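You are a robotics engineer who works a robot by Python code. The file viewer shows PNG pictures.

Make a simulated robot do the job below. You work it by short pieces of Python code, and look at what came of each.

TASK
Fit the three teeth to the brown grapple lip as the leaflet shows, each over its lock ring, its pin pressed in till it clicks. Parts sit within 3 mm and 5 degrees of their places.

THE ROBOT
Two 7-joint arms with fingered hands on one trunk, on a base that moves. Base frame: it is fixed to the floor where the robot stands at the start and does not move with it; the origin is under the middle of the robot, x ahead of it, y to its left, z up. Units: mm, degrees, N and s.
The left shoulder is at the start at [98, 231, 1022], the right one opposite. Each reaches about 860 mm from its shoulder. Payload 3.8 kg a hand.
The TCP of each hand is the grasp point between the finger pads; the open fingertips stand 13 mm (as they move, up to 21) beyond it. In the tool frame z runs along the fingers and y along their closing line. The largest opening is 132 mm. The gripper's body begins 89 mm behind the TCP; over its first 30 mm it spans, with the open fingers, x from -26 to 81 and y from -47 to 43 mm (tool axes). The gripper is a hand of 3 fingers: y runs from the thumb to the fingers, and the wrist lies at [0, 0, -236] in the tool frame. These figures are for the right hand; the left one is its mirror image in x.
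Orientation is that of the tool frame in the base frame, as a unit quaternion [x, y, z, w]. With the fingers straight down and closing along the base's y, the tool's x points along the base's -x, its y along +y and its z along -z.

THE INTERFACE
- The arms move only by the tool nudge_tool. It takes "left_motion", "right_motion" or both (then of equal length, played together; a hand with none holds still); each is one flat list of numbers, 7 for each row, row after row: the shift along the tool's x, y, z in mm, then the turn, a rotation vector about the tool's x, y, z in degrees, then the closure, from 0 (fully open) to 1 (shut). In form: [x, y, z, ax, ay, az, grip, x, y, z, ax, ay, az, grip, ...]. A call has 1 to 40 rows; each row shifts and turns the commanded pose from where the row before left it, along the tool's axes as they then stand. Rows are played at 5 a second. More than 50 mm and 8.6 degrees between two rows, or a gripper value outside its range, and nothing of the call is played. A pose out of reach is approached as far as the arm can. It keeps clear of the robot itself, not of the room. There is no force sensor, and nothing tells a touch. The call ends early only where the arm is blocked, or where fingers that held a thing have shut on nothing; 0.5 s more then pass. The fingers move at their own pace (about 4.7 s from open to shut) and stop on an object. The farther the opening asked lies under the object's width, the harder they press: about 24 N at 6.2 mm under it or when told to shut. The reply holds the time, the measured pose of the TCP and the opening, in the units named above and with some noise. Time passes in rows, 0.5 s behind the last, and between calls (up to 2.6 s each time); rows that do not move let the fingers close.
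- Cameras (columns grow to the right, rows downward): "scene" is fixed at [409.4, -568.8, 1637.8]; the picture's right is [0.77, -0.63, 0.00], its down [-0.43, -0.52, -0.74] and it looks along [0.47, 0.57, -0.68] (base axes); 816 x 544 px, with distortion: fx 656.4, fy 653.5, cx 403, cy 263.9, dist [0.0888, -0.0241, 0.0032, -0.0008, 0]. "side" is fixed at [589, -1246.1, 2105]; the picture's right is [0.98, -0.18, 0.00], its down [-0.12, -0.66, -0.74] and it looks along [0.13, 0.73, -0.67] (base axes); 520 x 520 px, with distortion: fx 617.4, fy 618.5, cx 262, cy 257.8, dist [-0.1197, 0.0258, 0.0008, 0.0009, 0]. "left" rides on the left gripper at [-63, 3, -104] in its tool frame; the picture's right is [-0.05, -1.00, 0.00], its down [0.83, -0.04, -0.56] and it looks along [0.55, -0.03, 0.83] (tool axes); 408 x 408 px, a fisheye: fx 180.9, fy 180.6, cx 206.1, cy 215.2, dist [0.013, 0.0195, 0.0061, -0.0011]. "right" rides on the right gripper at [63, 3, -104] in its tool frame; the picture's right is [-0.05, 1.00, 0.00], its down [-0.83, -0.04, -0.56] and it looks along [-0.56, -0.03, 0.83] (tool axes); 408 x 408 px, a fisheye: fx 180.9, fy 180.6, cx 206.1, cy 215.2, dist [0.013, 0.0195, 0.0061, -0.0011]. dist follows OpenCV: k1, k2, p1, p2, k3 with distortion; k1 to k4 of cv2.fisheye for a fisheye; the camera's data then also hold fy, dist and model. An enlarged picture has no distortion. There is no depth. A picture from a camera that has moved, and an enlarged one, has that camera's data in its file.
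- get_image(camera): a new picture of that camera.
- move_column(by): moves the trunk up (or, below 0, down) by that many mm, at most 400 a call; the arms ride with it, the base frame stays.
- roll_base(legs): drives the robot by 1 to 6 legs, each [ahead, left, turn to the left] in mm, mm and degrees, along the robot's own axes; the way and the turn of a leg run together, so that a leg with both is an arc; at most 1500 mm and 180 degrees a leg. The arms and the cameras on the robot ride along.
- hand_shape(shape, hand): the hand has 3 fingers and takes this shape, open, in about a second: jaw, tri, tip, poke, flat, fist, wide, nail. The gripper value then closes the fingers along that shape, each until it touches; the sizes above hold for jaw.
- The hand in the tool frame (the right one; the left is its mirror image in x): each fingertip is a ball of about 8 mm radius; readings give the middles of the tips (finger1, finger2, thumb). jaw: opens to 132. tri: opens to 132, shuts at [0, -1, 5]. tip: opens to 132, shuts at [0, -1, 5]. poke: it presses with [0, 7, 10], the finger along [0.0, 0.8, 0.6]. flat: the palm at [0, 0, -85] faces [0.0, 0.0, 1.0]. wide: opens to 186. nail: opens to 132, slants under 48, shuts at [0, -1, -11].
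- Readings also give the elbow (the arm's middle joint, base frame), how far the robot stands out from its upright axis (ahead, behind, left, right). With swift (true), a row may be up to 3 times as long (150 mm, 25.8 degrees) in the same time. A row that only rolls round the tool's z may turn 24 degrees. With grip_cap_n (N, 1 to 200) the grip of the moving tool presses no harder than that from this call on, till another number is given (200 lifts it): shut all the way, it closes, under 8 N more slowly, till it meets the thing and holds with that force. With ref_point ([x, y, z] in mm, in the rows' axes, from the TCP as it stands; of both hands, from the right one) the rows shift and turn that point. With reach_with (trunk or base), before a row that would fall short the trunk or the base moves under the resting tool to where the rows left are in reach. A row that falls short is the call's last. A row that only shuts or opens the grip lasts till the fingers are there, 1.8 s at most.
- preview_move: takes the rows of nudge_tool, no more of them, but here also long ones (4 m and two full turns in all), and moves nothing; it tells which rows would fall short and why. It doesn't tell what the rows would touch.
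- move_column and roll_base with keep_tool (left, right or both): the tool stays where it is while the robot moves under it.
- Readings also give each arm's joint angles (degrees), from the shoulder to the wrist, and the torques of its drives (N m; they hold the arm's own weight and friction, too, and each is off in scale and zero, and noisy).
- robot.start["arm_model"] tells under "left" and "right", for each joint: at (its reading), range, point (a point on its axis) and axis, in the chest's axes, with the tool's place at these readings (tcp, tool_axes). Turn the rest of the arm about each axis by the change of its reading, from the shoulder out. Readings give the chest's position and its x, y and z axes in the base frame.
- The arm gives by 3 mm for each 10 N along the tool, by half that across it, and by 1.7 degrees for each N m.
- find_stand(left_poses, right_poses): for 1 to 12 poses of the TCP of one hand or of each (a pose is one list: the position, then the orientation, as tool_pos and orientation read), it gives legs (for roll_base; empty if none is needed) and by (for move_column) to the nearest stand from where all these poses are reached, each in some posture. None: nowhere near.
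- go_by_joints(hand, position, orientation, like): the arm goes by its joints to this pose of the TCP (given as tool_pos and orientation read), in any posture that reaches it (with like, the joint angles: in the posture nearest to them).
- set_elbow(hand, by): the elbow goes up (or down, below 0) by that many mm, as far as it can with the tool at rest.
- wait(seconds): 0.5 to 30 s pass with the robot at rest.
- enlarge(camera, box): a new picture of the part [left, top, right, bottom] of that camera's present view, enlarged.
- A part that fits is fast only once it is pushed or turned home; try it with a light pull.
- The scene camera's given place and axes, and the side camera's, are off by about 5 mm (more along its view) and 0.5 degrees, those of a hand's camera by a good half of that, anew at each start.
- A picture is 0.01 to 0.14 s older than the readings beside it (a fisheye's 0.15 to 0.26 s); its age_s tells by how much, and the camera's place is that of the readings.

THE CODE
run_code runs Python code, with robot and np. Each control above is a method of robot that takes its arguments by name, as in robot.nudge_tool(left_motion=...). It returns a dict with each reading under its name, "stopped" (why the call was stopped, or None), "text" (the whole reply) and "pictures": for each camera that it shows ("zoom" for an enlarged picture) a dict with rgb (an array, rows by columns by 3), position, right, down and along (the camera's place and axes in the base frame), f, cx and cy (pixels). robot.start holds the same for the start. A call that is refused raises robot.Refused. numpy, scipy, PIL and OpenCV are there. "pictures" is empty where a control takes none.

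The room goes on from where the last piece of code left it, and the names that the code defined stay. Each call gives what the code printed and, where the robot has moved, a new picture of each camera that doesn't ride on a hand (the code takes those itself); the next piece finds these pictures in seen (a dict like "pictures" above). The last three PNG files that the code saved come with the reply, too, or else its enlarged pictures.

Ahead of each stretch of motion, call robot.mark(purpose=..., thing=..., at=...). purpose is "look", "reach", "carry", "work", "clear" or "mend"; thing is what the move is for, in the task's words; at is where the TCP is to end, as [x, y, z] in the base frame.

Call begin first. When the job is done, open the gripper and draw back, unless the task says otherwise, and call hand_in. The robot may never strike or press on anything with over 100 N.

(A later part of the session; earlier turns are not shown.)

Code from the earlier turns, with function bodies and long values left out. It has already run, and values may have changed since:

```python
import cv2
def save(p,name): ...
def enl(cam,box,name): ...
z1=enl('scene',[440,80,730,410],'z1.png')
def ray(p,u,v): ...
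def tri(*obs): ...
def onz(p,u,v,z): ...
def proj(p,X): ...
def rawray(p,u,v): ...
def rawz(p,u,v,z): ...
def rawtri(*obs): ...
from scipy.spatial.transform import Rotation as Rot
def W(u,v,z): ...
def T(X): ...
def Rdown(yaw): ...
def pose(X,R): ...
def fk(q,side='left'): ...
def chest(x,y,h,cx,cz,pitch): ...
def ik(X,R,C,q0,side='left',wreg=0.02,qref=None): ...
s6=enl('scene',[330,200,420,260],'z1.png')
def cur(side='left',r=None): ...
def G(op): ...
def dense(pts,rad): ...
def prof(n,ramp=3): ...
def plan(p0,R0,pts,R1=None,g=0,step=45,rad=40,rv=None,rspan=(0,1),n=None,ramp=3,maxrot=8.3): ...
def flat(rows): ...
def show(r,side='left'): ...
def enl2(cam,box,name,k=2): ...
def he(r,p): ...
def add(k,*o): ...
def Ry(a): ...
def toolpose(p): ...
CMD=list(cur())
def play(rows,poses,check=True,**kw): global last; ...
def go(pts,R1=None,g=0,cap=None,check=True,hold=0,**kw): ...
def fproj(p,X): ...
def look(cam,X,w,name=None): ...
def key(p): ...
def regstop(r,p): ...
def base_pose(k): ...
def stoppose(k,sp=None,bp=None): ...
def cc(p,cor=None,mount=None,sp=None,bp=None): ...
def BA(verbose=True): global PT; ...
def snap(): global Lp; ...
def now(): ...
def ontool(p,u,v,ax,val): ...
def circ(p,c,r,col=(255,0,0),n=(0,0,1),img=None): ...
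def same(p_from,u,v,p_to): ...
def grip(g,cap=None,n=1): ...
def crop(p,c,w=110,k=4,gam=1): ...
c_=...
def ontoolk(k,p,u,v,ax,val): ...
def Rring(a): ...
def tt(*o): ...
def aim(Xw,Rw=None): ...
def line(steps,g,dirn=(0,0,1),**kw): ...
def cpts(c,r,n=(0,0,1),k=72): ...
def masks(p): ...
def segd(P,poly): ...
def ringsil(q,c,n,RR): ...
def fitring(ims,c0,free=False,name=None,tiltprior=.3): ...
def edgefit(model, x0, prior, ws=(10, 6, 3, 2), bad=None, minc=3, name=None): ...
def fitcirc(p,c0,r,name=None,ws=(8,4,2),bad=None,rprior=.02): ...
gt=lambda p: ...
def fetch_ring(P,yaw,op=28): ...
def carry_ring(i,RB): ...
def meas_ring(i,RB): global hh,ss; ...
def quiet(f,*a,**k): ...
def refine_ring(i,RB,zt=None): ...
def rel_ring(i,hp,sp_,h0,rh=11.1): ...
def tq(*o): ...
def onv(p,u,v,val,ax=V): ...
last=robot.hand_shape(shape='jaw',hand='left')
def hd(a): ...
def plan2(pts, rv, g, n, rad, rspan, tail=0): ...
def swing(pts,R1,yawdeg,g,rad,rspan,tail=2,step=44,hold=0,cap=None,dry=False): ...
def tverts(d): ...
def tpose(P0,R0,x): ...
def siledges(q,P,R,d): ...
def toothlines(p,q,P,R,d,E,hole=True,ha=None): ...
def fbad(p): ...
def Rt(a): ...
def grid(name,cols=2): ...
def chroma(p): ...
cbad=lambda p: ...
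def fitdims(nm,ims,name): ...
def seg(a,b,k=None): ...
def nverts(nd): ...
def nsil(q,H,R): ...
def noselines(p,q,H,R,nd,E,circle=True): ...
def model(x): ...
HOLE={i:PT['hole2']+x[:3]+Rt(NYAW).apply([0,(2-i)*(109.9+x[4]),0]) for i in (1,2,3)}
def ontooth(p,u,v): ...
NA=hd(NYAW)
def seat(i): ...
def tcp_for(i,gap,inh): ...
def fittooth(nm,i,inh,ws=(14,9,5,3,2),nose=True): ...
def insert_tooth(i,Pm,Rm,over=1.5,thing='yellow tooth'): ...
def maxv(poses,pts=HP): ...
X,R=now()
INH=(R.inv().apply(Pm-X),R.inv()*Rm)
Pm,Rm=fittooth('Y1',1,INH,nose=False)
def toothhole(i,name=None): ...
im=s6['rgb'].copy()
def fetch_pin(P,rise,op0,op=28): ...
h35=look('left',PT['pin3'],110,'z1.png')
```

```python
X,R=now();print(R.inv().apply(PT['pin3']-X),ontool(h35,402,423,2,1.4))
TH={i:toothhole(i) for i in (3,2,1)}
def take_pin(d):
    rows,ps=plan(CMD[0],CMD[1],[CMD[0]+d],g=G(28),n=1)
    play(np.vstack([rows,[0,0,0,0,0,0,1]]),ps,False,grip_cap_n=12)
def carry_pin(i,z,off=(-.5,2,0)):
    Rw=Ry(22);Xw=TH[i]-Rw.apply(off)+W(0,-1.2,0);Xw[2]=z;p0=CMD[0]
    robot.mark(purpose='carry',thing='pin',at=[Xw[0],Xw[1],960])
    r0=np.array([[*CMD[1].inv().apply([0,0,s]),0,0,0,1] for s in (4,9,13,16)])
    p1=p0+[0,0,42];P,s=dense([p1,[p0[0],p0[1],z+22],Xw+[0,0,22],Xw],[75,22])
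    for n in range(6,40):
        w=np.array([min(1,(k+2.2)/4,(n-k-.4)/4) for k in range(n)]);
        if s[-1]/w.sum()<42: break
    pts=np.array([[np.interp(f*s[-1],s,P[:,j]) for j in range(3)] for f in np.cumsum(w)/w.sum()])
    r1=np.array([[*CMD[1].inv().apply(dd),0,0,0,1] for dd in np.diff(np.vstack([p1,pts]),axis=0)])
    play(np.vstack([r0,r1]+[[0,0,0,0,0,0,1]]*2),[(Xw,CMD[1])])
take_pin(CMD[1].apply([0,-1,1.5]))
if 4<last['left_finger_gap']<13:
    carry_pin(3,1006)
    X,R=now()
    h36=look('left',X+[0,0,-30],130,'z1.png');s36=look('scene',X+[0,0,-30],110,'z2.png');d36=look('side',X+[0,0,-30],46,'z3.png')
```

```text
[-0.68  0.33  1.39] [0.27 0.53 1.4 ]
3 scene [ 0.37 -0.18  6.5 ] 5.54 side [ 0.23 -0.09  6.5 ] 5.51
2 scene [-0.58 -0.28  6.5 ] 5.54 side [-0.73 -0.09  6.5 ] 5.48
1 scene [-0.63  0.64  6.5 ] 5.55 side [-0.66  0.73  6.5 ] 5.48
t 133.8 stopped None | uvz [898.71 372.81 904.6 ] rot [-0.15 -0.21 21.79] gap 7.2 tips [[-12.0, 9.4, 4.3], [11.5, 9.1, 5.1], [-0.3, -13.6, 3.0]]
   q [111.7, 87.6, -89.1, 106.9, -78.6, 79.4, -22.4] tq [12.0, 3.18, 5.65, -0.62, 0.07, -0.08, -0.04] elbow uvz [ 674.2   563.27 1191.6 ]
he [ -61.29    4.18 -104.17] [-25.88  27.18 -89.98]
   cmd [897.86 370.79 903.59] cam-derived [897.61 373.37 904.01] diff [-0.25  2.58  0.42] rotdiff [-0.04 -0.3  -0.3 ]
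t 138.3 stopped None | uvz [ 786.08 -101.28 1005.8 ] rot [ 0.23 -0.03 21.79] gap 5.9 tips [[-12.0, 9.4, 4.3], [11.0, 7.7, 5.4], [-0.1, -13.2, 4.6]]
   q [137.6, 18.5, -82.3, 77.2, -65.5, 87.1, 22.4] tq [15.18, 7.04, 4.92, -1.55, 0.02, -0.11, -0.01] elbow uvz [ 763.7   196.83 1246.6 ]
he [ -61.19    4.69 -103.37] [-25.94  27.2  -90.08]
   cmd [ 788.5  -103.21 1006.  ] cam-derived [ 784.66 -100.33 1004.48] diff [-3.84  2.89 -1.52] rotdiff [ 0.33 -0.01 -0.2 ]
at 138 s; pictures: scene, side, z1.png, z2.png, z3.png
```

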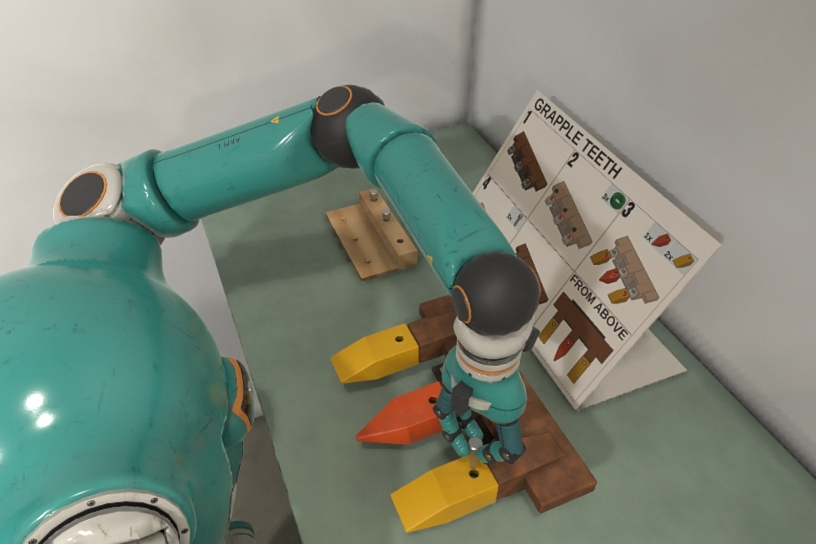

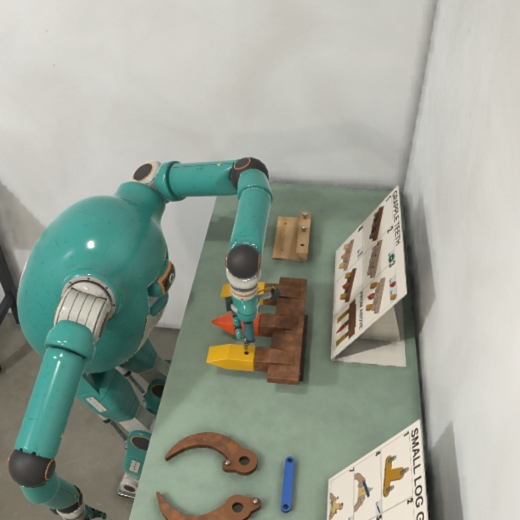

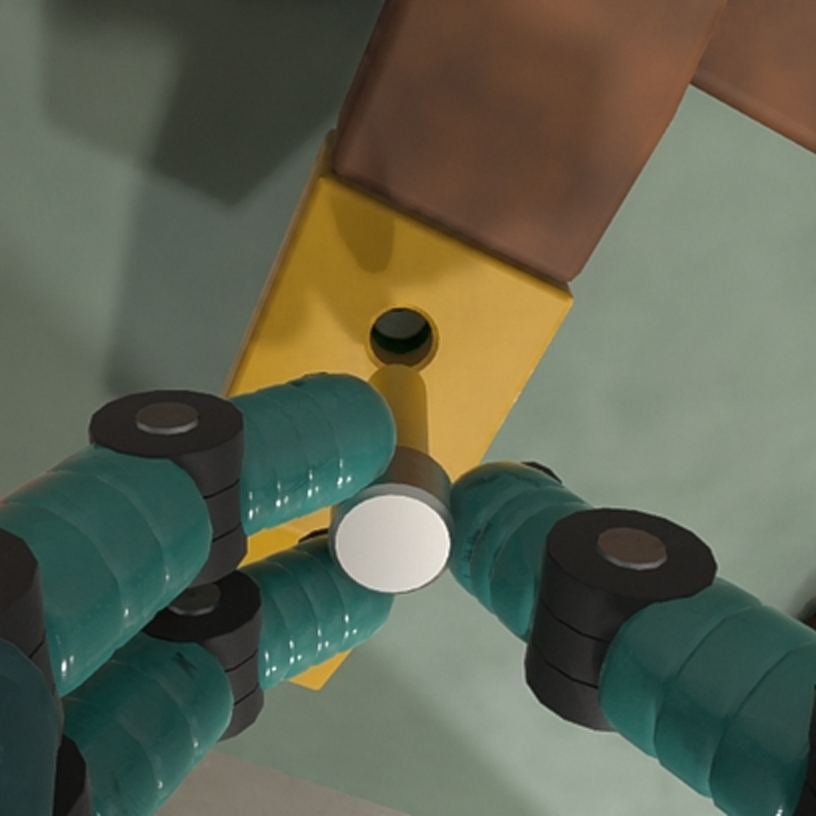

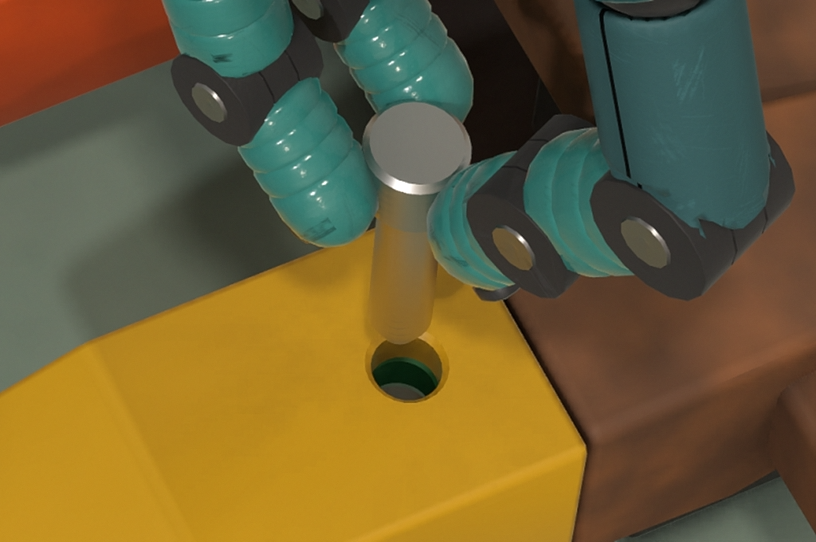

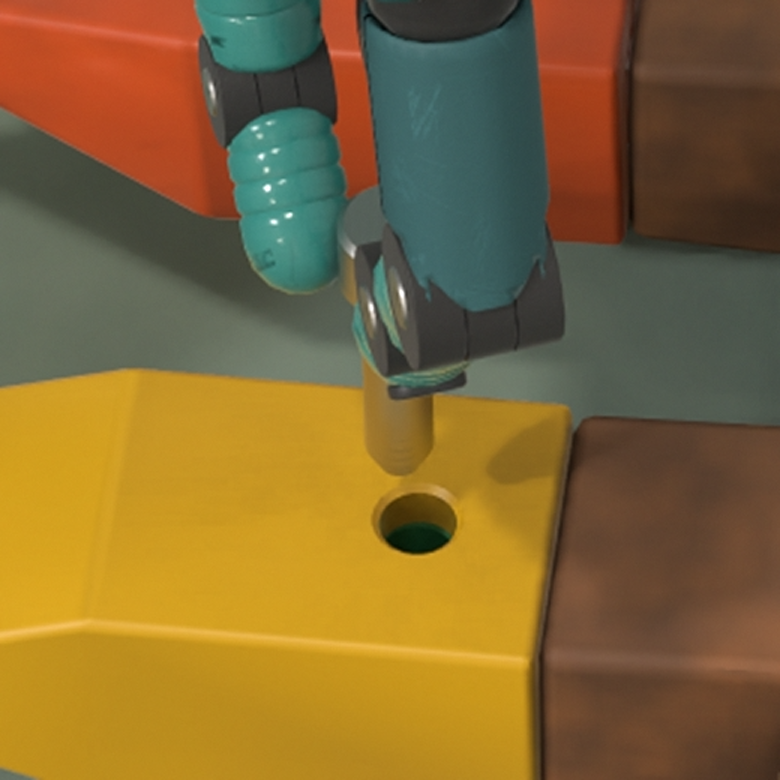

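```python
PIN=np.array([50.,6.,2.5,5.,7.])  # length, taper, tip radius, shank radius, top face radius
def pinlines(p,q,c,n,D,s0=14):
    L,tl,rt,rs,rf=D;out=[];v=c-n*25-q['position'];sd=np.cross(n,v);sd/=np.linalg.norm(sd);fw=np.cross(n,sd)
    for s in (-1,1):
        out.append((p,proj(q,seg(c-n*s0+sd*s*rs,c-n*(L-tl)+sd*s*rs,20))))
        out.append((p,proj(q,seg(c-n*(L-tl)+sd*s*rs,c-n*L+sd*s*rt,5)+fw*.6)))
    t=np.linspace(-1,1,8)[:,None];out.append((p,proj(q,c-n*L+rt*(np.sin(t)*sd+np.cos(t)*fw))))
    if p['cam']!='side': out.append((p,proj(q,cpts(c,rf,n,40))))
    return out
def fitpin(i,ims,c0,n0=(0,0),ws=(5,4,3,2),free=False):
    qs=[cc(p) for p in ims]
    a,_r=quiet(fitcirc,ims[0],TH[i],5.5,None,ws=(18,10,5,3,2));sh=TH[i]-a;dl=(qs[0]['position']-a);dl/=dl[2]
    def model(x):
        n=np.array([n0[0]+x[3],n0[1]+x[4],1]);n/=np.linalg.norm(n);out=[]
        for k,(p,q) in enumerate(zip(ims,qs)):
            q=dict(q)
            if k==0: q['position']=q['position']+sh+dl*x[5]
            out+=pinlines(p,q,c0+x[:3],n,PIN+x[6:11],s0=(24,22,33)[k])
        return out
    x=edgefit(model,np.zeros(11),np.r_[3,3,3,.08,.08,2,np.array([2,2,1,.2,.2])*(1 if free else .01)],ws,lambda p:masks(p)[1],minc=1.5)
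    n=np.array([n0[0]+x[3],n0[1]+x[4],1]);n/=np.linalg.norm(n);c=c0+x[:3];out=[]
    for k,p in enumerate(ims):
        im=p['rgb'].copy()
        for p2,pl in model(x):
            if p2 is p:
                for a in pl: cv2.circle(im,tuple((a*16).astype(int).tolist()),10,(0,0,255),-1,cv2.LINE_AA,4)
        out.append(crop({'rgb':im},proj(qs[k],c-n*28),360,1.5))
    save(np.hstack(out),'z1.png');tip=c-n*(PIN[0]+x[6]);X,R=now()
    print('tip-hole',T(tip-TH[i]),'top-hole',T(c-TH[i]),'lean uv',np.degrees(T(n)[:2]),'dims',PIN+x[6:11],'cam',T(sh),x[5],'top in tool',R.inv().apply(c-X))
    if free: PIN[:]=PIN+x[6:11]
    return c,n
a_,_r=fitcirc(h36,TH[3],5.5,None,ws=(18,10,5,3,2));q=cc(h36);q['position']=q['position']+TH[3]-a_
c0,e=tri((q,391,543),(cc(s36),416.5,144));t0,e2=tri((q,400,376),(cc(s36),400,329),(cc(d36),400,462));print(T(c0),e,T(t0),e2)
nn=(c0-t0);PIN[0]=np.linalg.norm(nn);nn/=nn[2]
c,n=fitpin(3,[h36,s36,d36],c0,nn[:2],free=True)
```

```text
edgefit n 112 med 0.22
[ 785.45  -98.99 1007.79] [0.1, 0.1] [ 786.18 -100.2   957.31] [0.51, 0.07, 0.45]
edgefit n 171 med 0.26
tip-hole [-2.47 -0.03 14.77] top-hole [-2.76  0.94 64.1 ] lean uv [-0.33  1.12] dims [49.34  2.3   3.57  4.87  6.95] cam [-0.24 -0.4   0.  ] 0.07521329019450912 top in tool [-0.84  1.49 -3.2 ]
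at 138 s; pictures: z1.png
```

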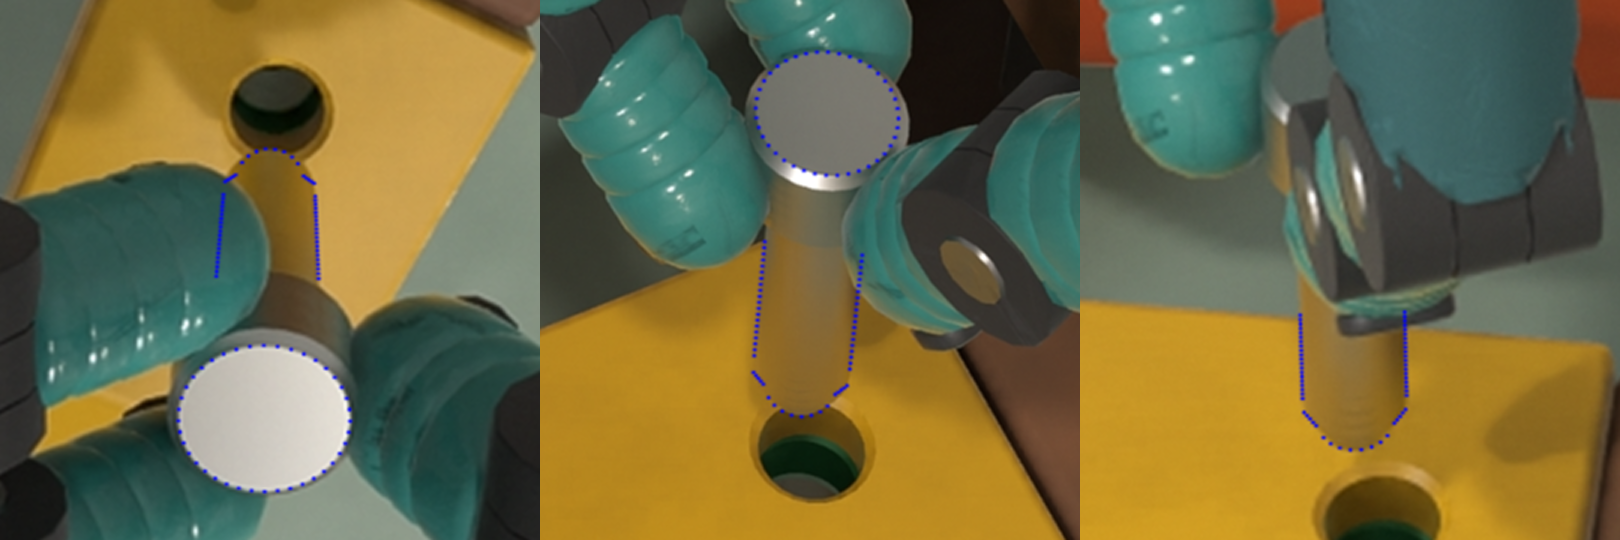

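```python
def insert_pin(i,c,n,zend=961.5,bias=None):
    X,R=now();dR=Rot.from_rotvec(np.cross(n,[0,0,1.]));ax=(TH[i]*.6+HOLE[i]*.4)
    cn=np.array([ax[0],ax[1],945.3+PIN[0]+2]);Xn=cn+dR.apply(X-c);tgt=CMD[0]+Xn-X;Rn=dR*CMD[1]
    robot.mark(purpose='work',thing='pin',at=[Xn[0],Xn[1],zend])
    r1,p1=plan(CMD[0],CMD[1],[tgt+[0,0,4],tgt],Rn,g=1,n=3,ramp=1.2,rad=3,rspan=(0,.7))
    steps=np.array([3,4,5,5,5,5,4,3,1.5]);dz=Xn[2]-zend;steps*=dz/steps.sum();d=Rn.inv().apply([0,0,-1.])
    play(np.vstack([r1]+[[*(d*s),0,0,0,1] for s in list(steps)+[0]]),[(tgt-[0,0,dz],Rn)])
insert_pin(3,c,n)
X,R=now()
h37=look('left',X+[0,0,-8],110,'z1.png');s37=look('scene',X+[0,0,-8],90,'z2.png');d37=look('side',X+[0,0,-8],40,'z3.png')
```

```text
t 141.0 stopped None | uvz [ 789.22 -102.02  968.  ] rot [ 0.91 -0.13 21.79] gap 6.8 tips [[-12.2, 10.1, 5.1], [11.0, 7.7, 5.4], [-0.2, -11.0, 2.7]]
   q [134.6, 16.7, -84.6, 77.4, -68.1, 84.6, 22.8] tq [11.14, 3.71, 1.52, -0.39, -0.08, -0.15, -0.05] elbow uvz [ 767.22  189.84 1223.3 ]
he [ -62.1     3.26 -104.71] [-25.73  27.16 -90.05]
   cmd [ 791.12 -104.04  962.49] cam-derived [ 789.49 -102.13  967.87] diff [-1.63  1.91  5.38] rotdiff [-0.25 -0.13 -0.23]
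at 141 s; pictures: scene, side, z1.png, z2.png, z3.png
```

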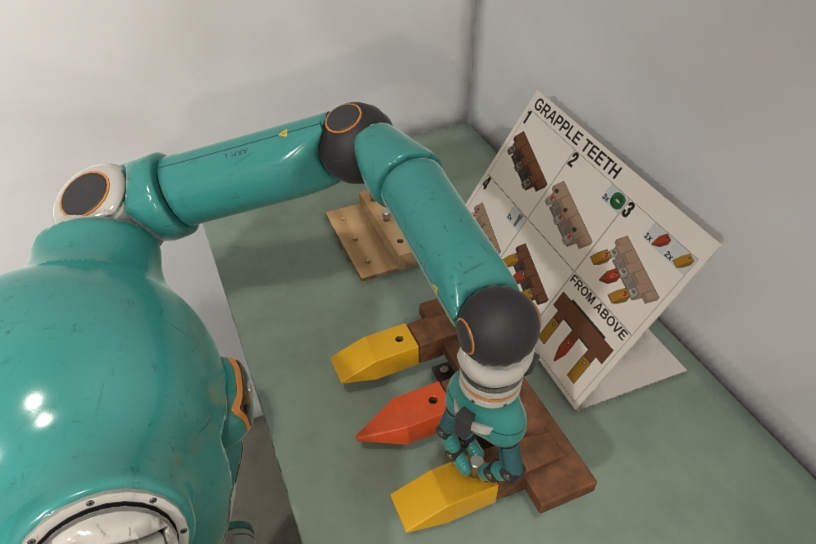

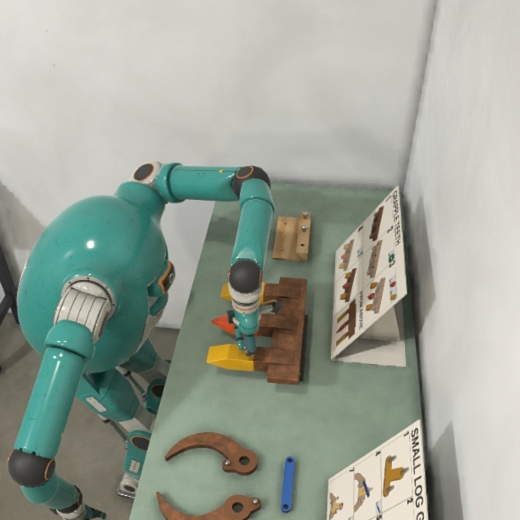

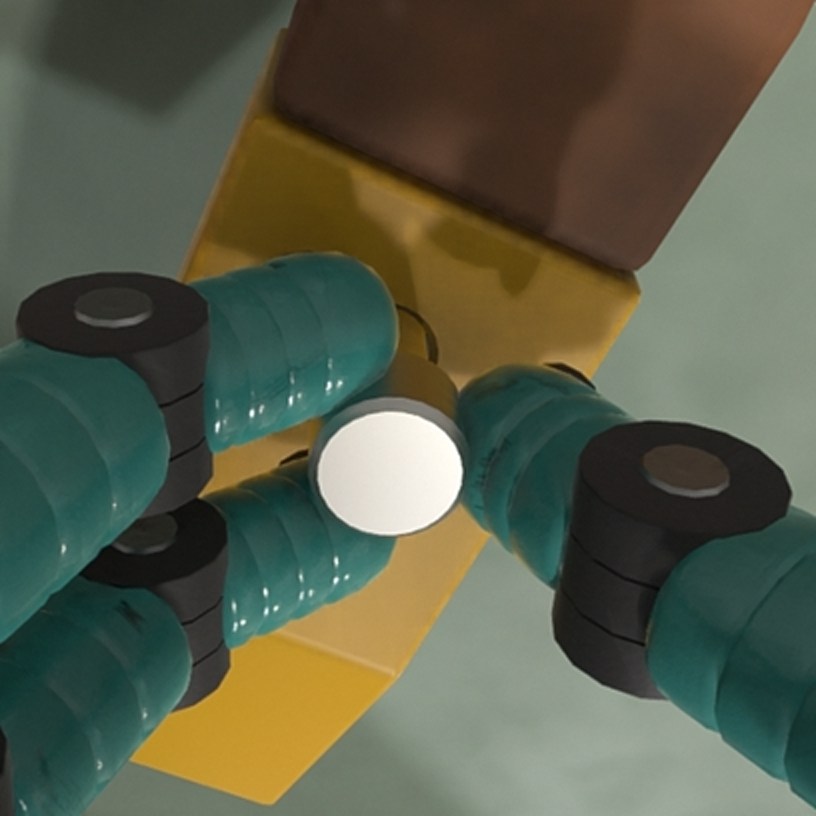

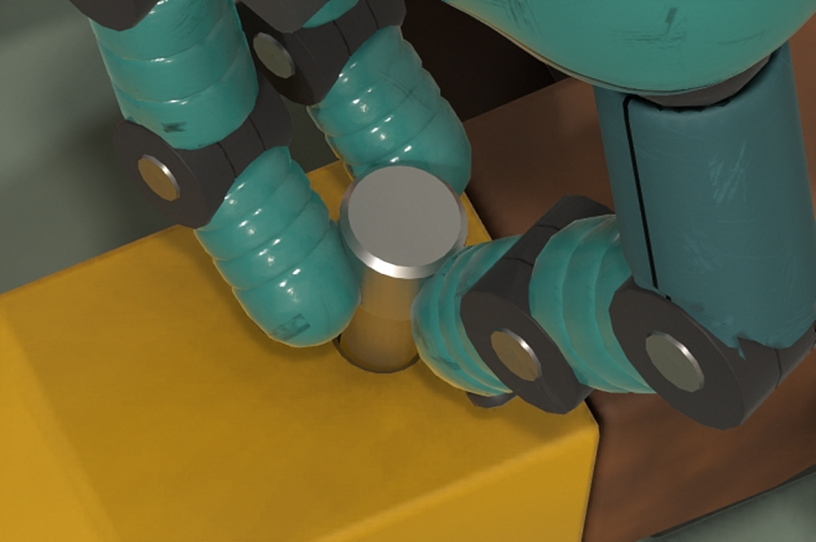

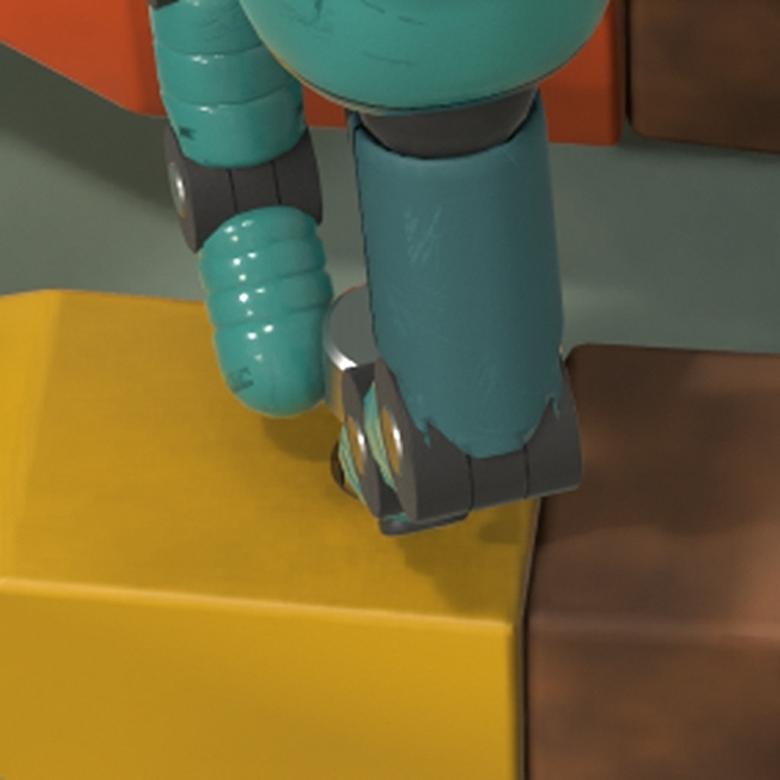

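```python
print(tq((h37,389,473),(s37,404,216)),T(TH[3]),T(HOLE[3]))
for z in (971,972,973,974): print(T(onz(cc(s37),404,216,z)-TH[3]))
print(last['chest position'],last['trunk travel left (down, up)'])
lf=look('left',W(1035,190,915),68,'z1.png')
lf2=look('left',W(1035,330,915),68,'z2.png')
save(crop(c_ if False else z1,(320,320),130,6),'z3.png')
```

```text
(array([ 789.27, -100.31,  971.47]), [0.18, 0.18]) [788.21 -99.97 944.12] [787.91 -99.84 937.62]
[ 1.32 -0.26 26.88]
[ 0.97 -0.75 27.88]
[ 0.63 -1.25 28.88]
[ 0.29 -1.75 29.88]
[428.7, -45.9, 1106.3] [-405.0, 77.0]
at 141 s; pictures: z1.png, z2.png, z3.png
```

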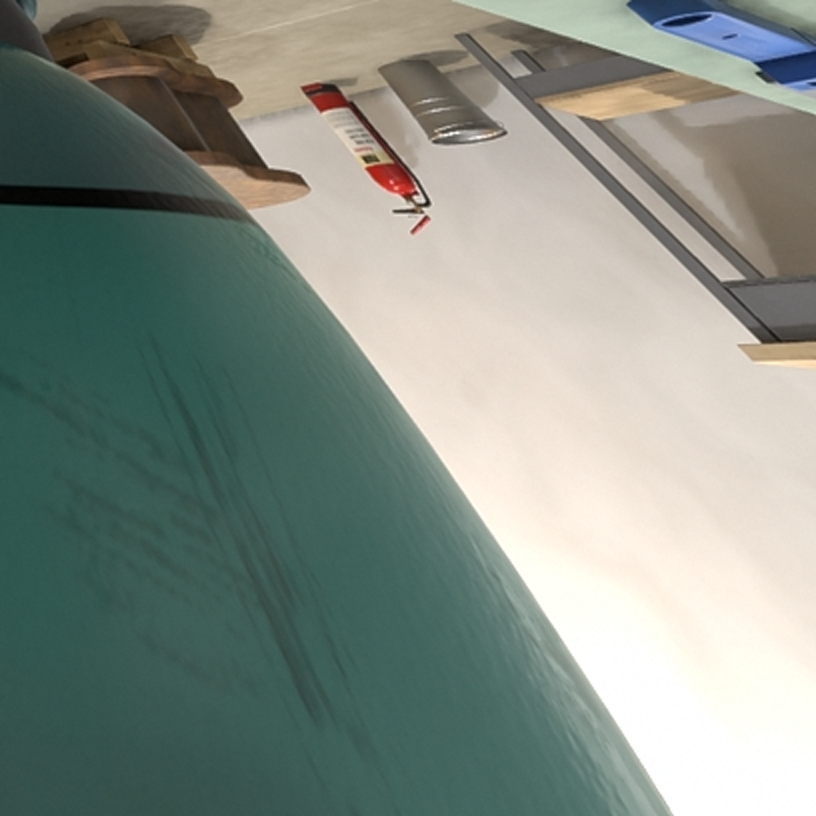

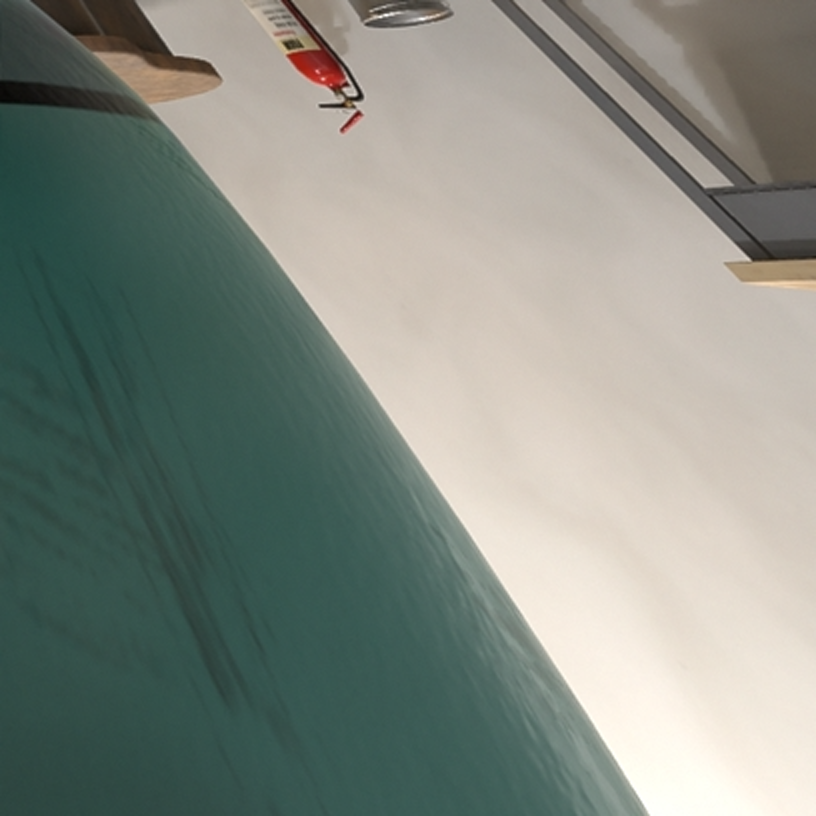

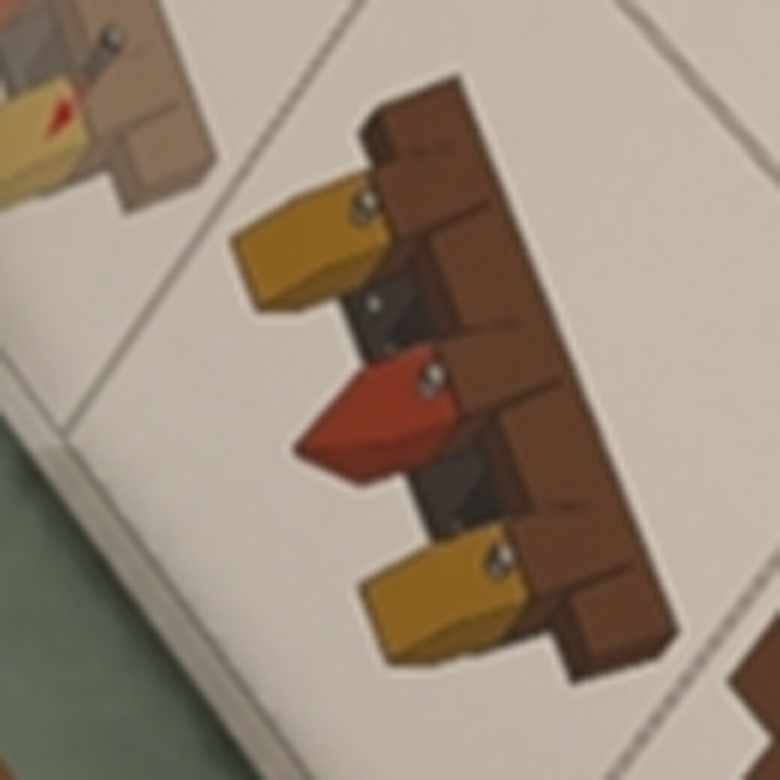

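```python
def over_pin(i,unload,ztop,op=28):
    X,R=now();robot.mark(purpose='clear',thing='pin',at=list(X))
    rows=np.array([[*CMD[1].inv().apply([0,0,unload]),0,0,0,1],[0,0,0,0,0,0,G(op)]])
    play(rows,[(CMD[0]+[0,0,unload],CMD[1])],False)
    X,R=now();tp=np.array(last['left_fingertips'][2])*[0,1,0]+[-.4,-1.5,12]
    Xn=TH[i]-R.apply(tp);Xn[2]=ztop+14+3.5;tgt=CMD[0]+Xn-X
    robot.mark(purpose='reach',thing='pin',at=list(Xn))
    go([[CMD[0][0],CMD[0][1],tgt[2]+3],tgt],g=G(op),step=12,rad=7,ramp=2,hold=1,cap=200)
over_pin(3,6,971.5)
h38=look('left',TH[3]+[0,0,28],110,'z1.png');s38=look('scene',TH[3]+[0,0,25],100,'z2.png');d38=look('side',TH[3]+[0,0,25],44,'z3.png')
```

```text
t 142.3 stopped None | uvz [ 788.8  -103.81  967.5 ] rot [ 1.12 -0.28 21.9 ] gap 29.5 tips [[-11.7, 23.3, 4.8], [11.1, 23.2, 5.6], [0.8, -22.2, 4.2]]
   q [134.6, 16.6, -84.6, 77.4, -68.0, 84.7, 22.8] tq [15.79, 6.25, 4.84, -1.53, 0.08, 0.0, -0.03] elbow uvz [ 768.97  188.48 1225.5 ]
he [ -61.71    3.31 -105.27] [-25.82  27.21 -89.95]
   cmd [ 791.12 -104.04  968.49] cam-derived [ 788.52 -104.01  968.01] diff [-2.61  0.03 -0.48] rotdiff [-0.02 -0.14 -0.19]
t 144.0 stopped None | uvz [779.85 -76.95 988.5 ] rot [ 1.12 -0.28 21.9 ] gap 29.3 tips [[-11.7, 23.3, 4.8], [12.0, 21.7, 5.5], [0.8, -22.2, 4.2]]
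   q [135.8, 22.0, -83.0, 84.4, -66.8, 85.7, 25.2] tq [15.28, 6.53, 5.04, -1.29, 0.15, 0.09, -0.03] elbow uvz [ 771.44  216.21 1244.7 ]
he [ -62.7     3.2  -104.47] [-25.9   27.24 -89.85]
   cmd [781.57 -78.47 989.68] cam-derived [780.33 -76.81 988.3 ] diff [-1.24  1.66 -1.38] rotdiff [-0.03 -0.06 -0.29]
at 144 s; pictures: scene, side, z1.png, z2.png, z3.png
```

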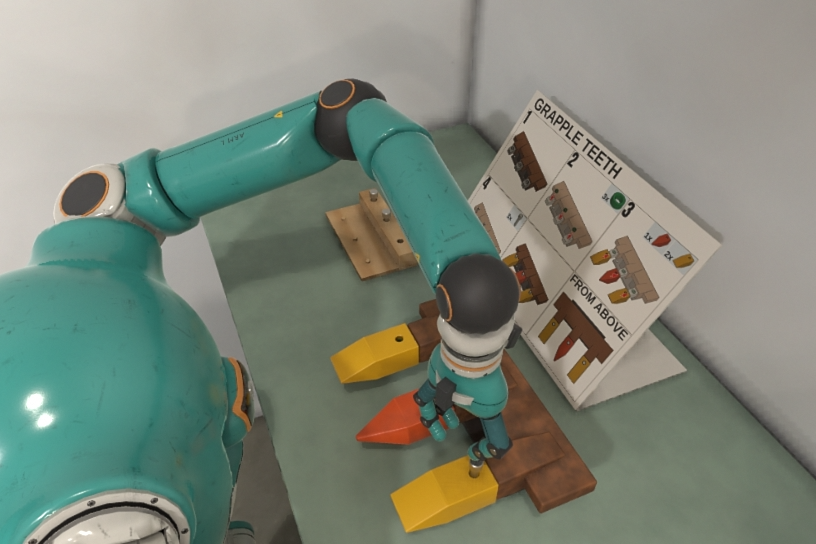

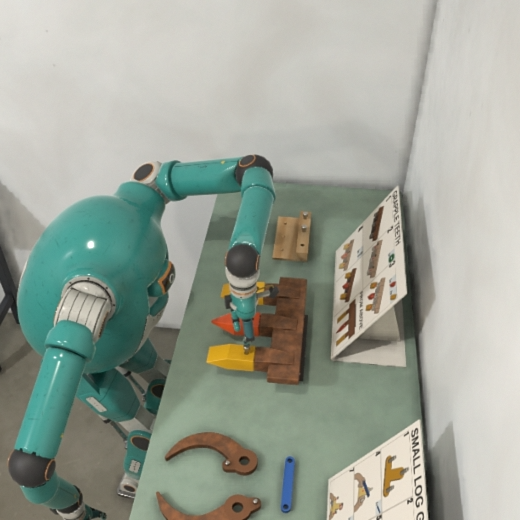

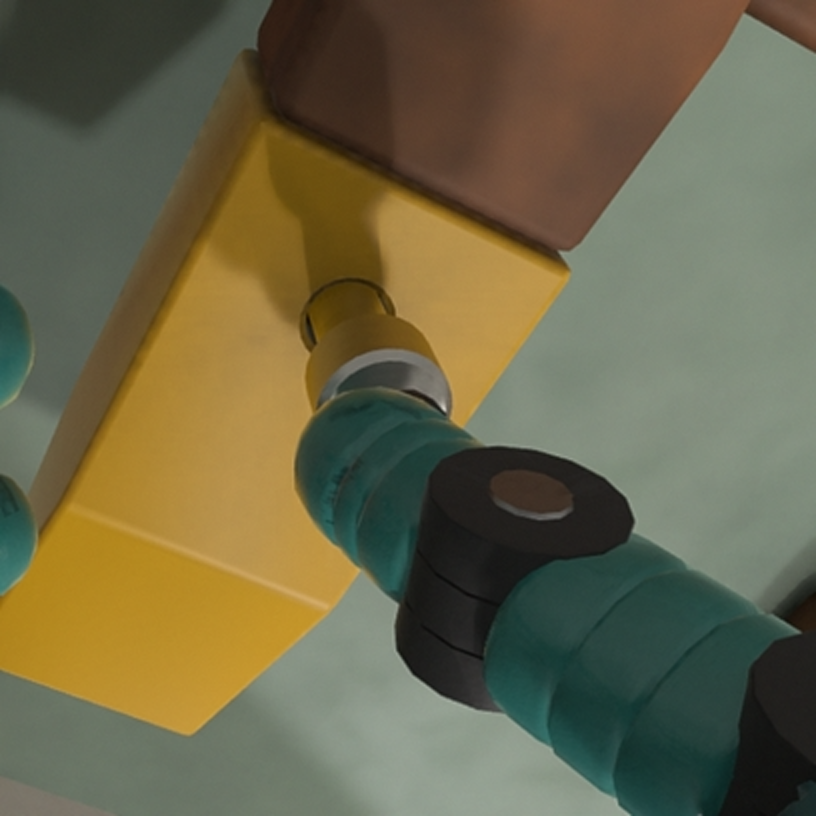

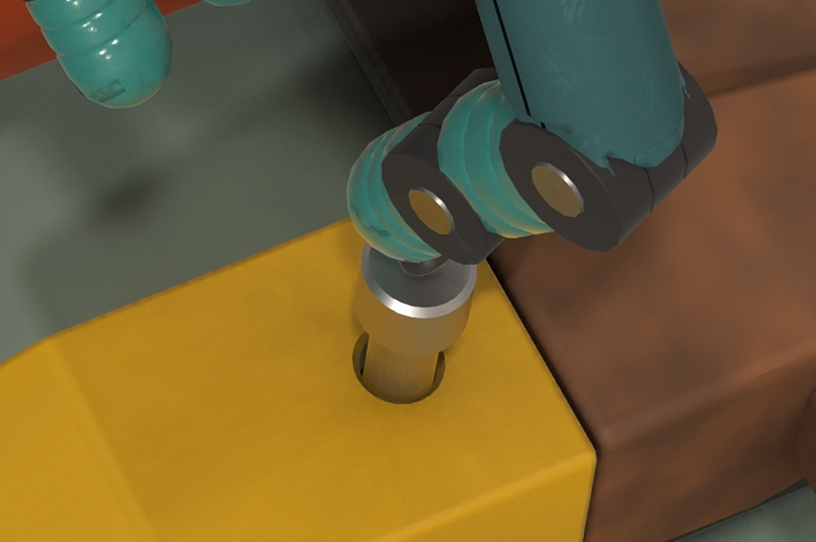

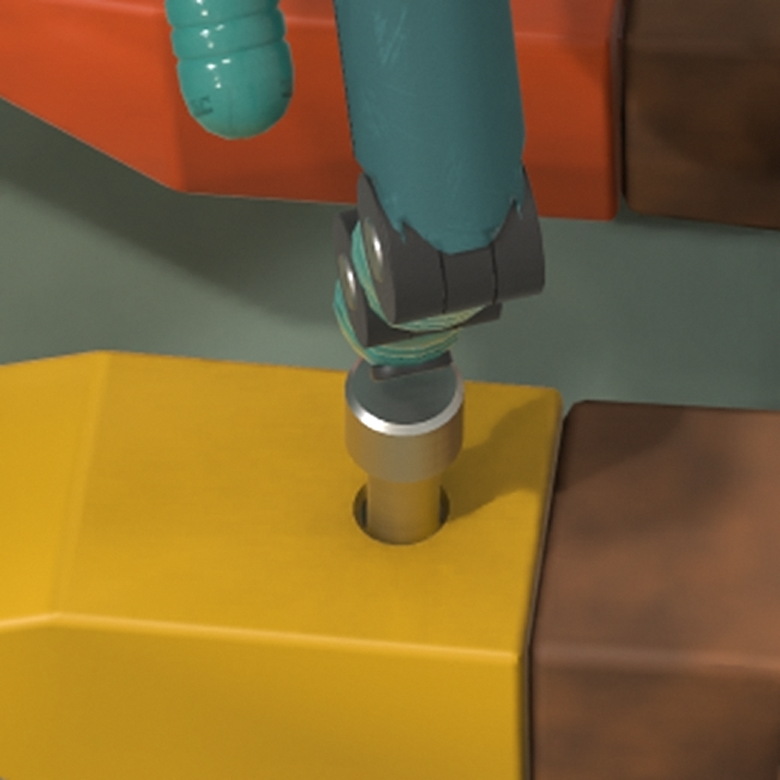

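```python
def force(r=None,ref=None):
    r=r or last;q=np.array(r['left_joint angles']);Rc=np.array(r['chest axes']).T
    J=np.array([(Rc@(fk(q+np.eye(7)[j]*.01)[0]-fk(q)[0]))/np.radians(.01)/1000 for j in range(7)])
    return T(np.linalg.lstsq(J,np.array(r['left_joint torques'])-ref,rcond=None)[0])
tq0=np.array(last['left_joint torques'])
X,R=now();robot.mark(purpose='work',thing='pin',at=[X[0],X[1],971])
line([3,3,3,3,2,2],G(28),(0,0,-1));print('force',force(ref=tq0))
s39=look('scene',TH[3]+[0,0,20],100,'z2.png');d39=look('side',TH[3]+[0,0,20],44,'z3.png')
```

```text
t 145.7 stopped None | uvz [779.85 -77.99 979.9 ] rot [ 0.33 -0.16 21.79] gap 28.3 tips [[-11.7, 23.3, 4.8], [12.0, 21.7, 5.5], [0.8, -22.2, 4.2]]
   q [135.4, 22.2, -84.3, 85.6, -67.2, 83.4, 25.5] tq [10.54, 3.57, 1.35, -0.51, -0.23, 0.18, -0.02] elbow uvz [ 774.59  220.05 1241.1 ]
he [ -61.74    3.14 -102.94] [-25.94  27.3  -90.03]
   cmd [781.57 -78.47 973.68] cam-derived [779.44 -78.41 978.26] diff [-2.13  0.06  4.57] rotdiff [-0.8  -0.05 -0.22]
force [  1.17  -1.52 -13.4 ]
at 146 s; pictures: scene, side, z2.png, z3.png
```

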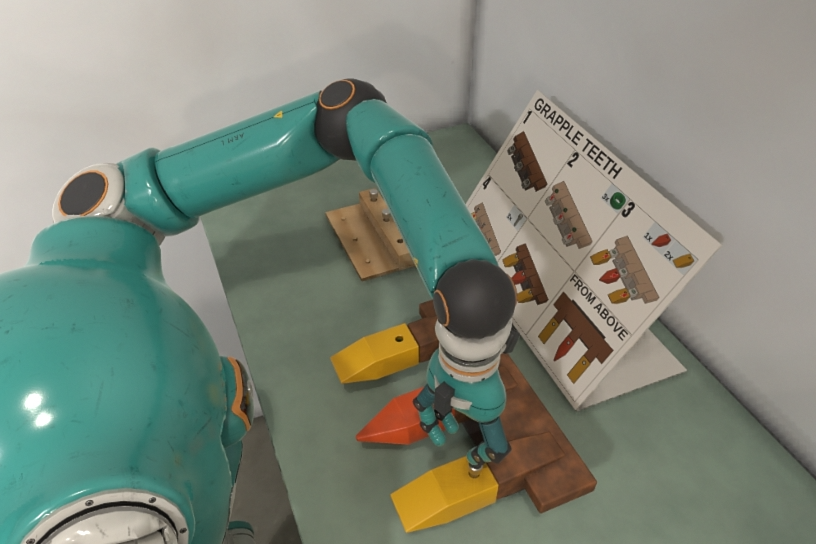

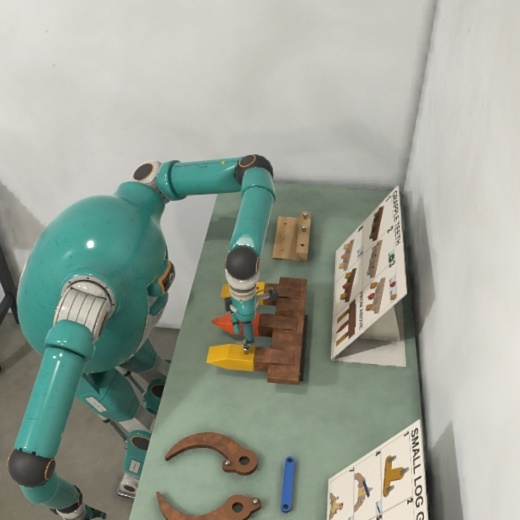

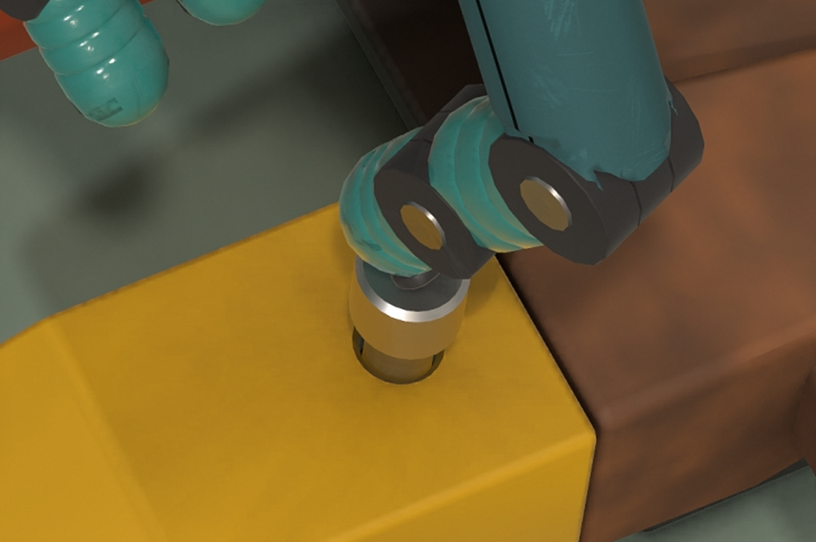

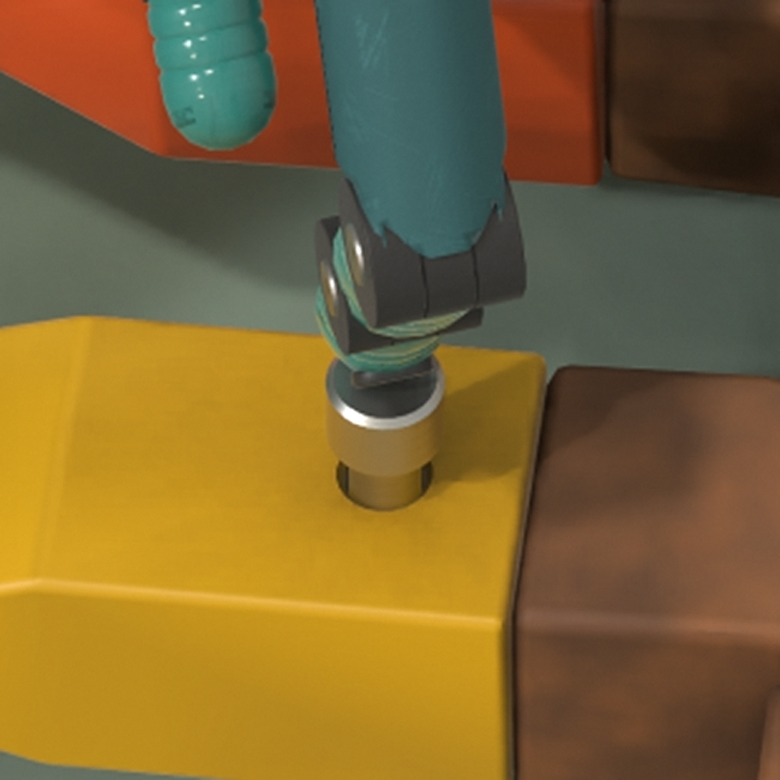

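```python
line([3,3,3,2.5,2,0],G(28),(0,0,-1));print('force',force(ref=tq0))
s40=look('scene',TH[3]+[0,0,12],100,'z2.png');d40=look('side',TH[3]+[0,0,12],44,'z3.png');h40=look('left',TH[3]+[0,0,10],90,'z1.png')
```

```text
t 147.2 stopped None | uvz [780.13 -78.22 969.4 ] rot [-0.03 -0.23 21.79] gap 27.9 tips [[-11.7, 23.3, 4.8], [12.0, 21.7, 5.5], [-0.3, -21.3, 3.2]]
   q [134.5, 21.9, -84.8, 86.1, -68.2, 82.3, 26.0] tq [8.72, 2.36, -0.28, 0.42, -0.21, -0.19, 0.0] elbow uvz [ 775.27  214.52 1236.8 ]
he [ -61.55    2.75 -104.76] [-25.99  27.32 -89.98]
   cmd [781.57 -78.47 960.18] cam-derived [779.58 -79.05 969.62] diff [-1.99 -0.58  9.44] rotdiff [-1.14 -0.13 -0.26]
force [  0.75  -1.92 -18.87]
at 147 s; pictures: scene, side, z2.png, z3.png, z1.png
```

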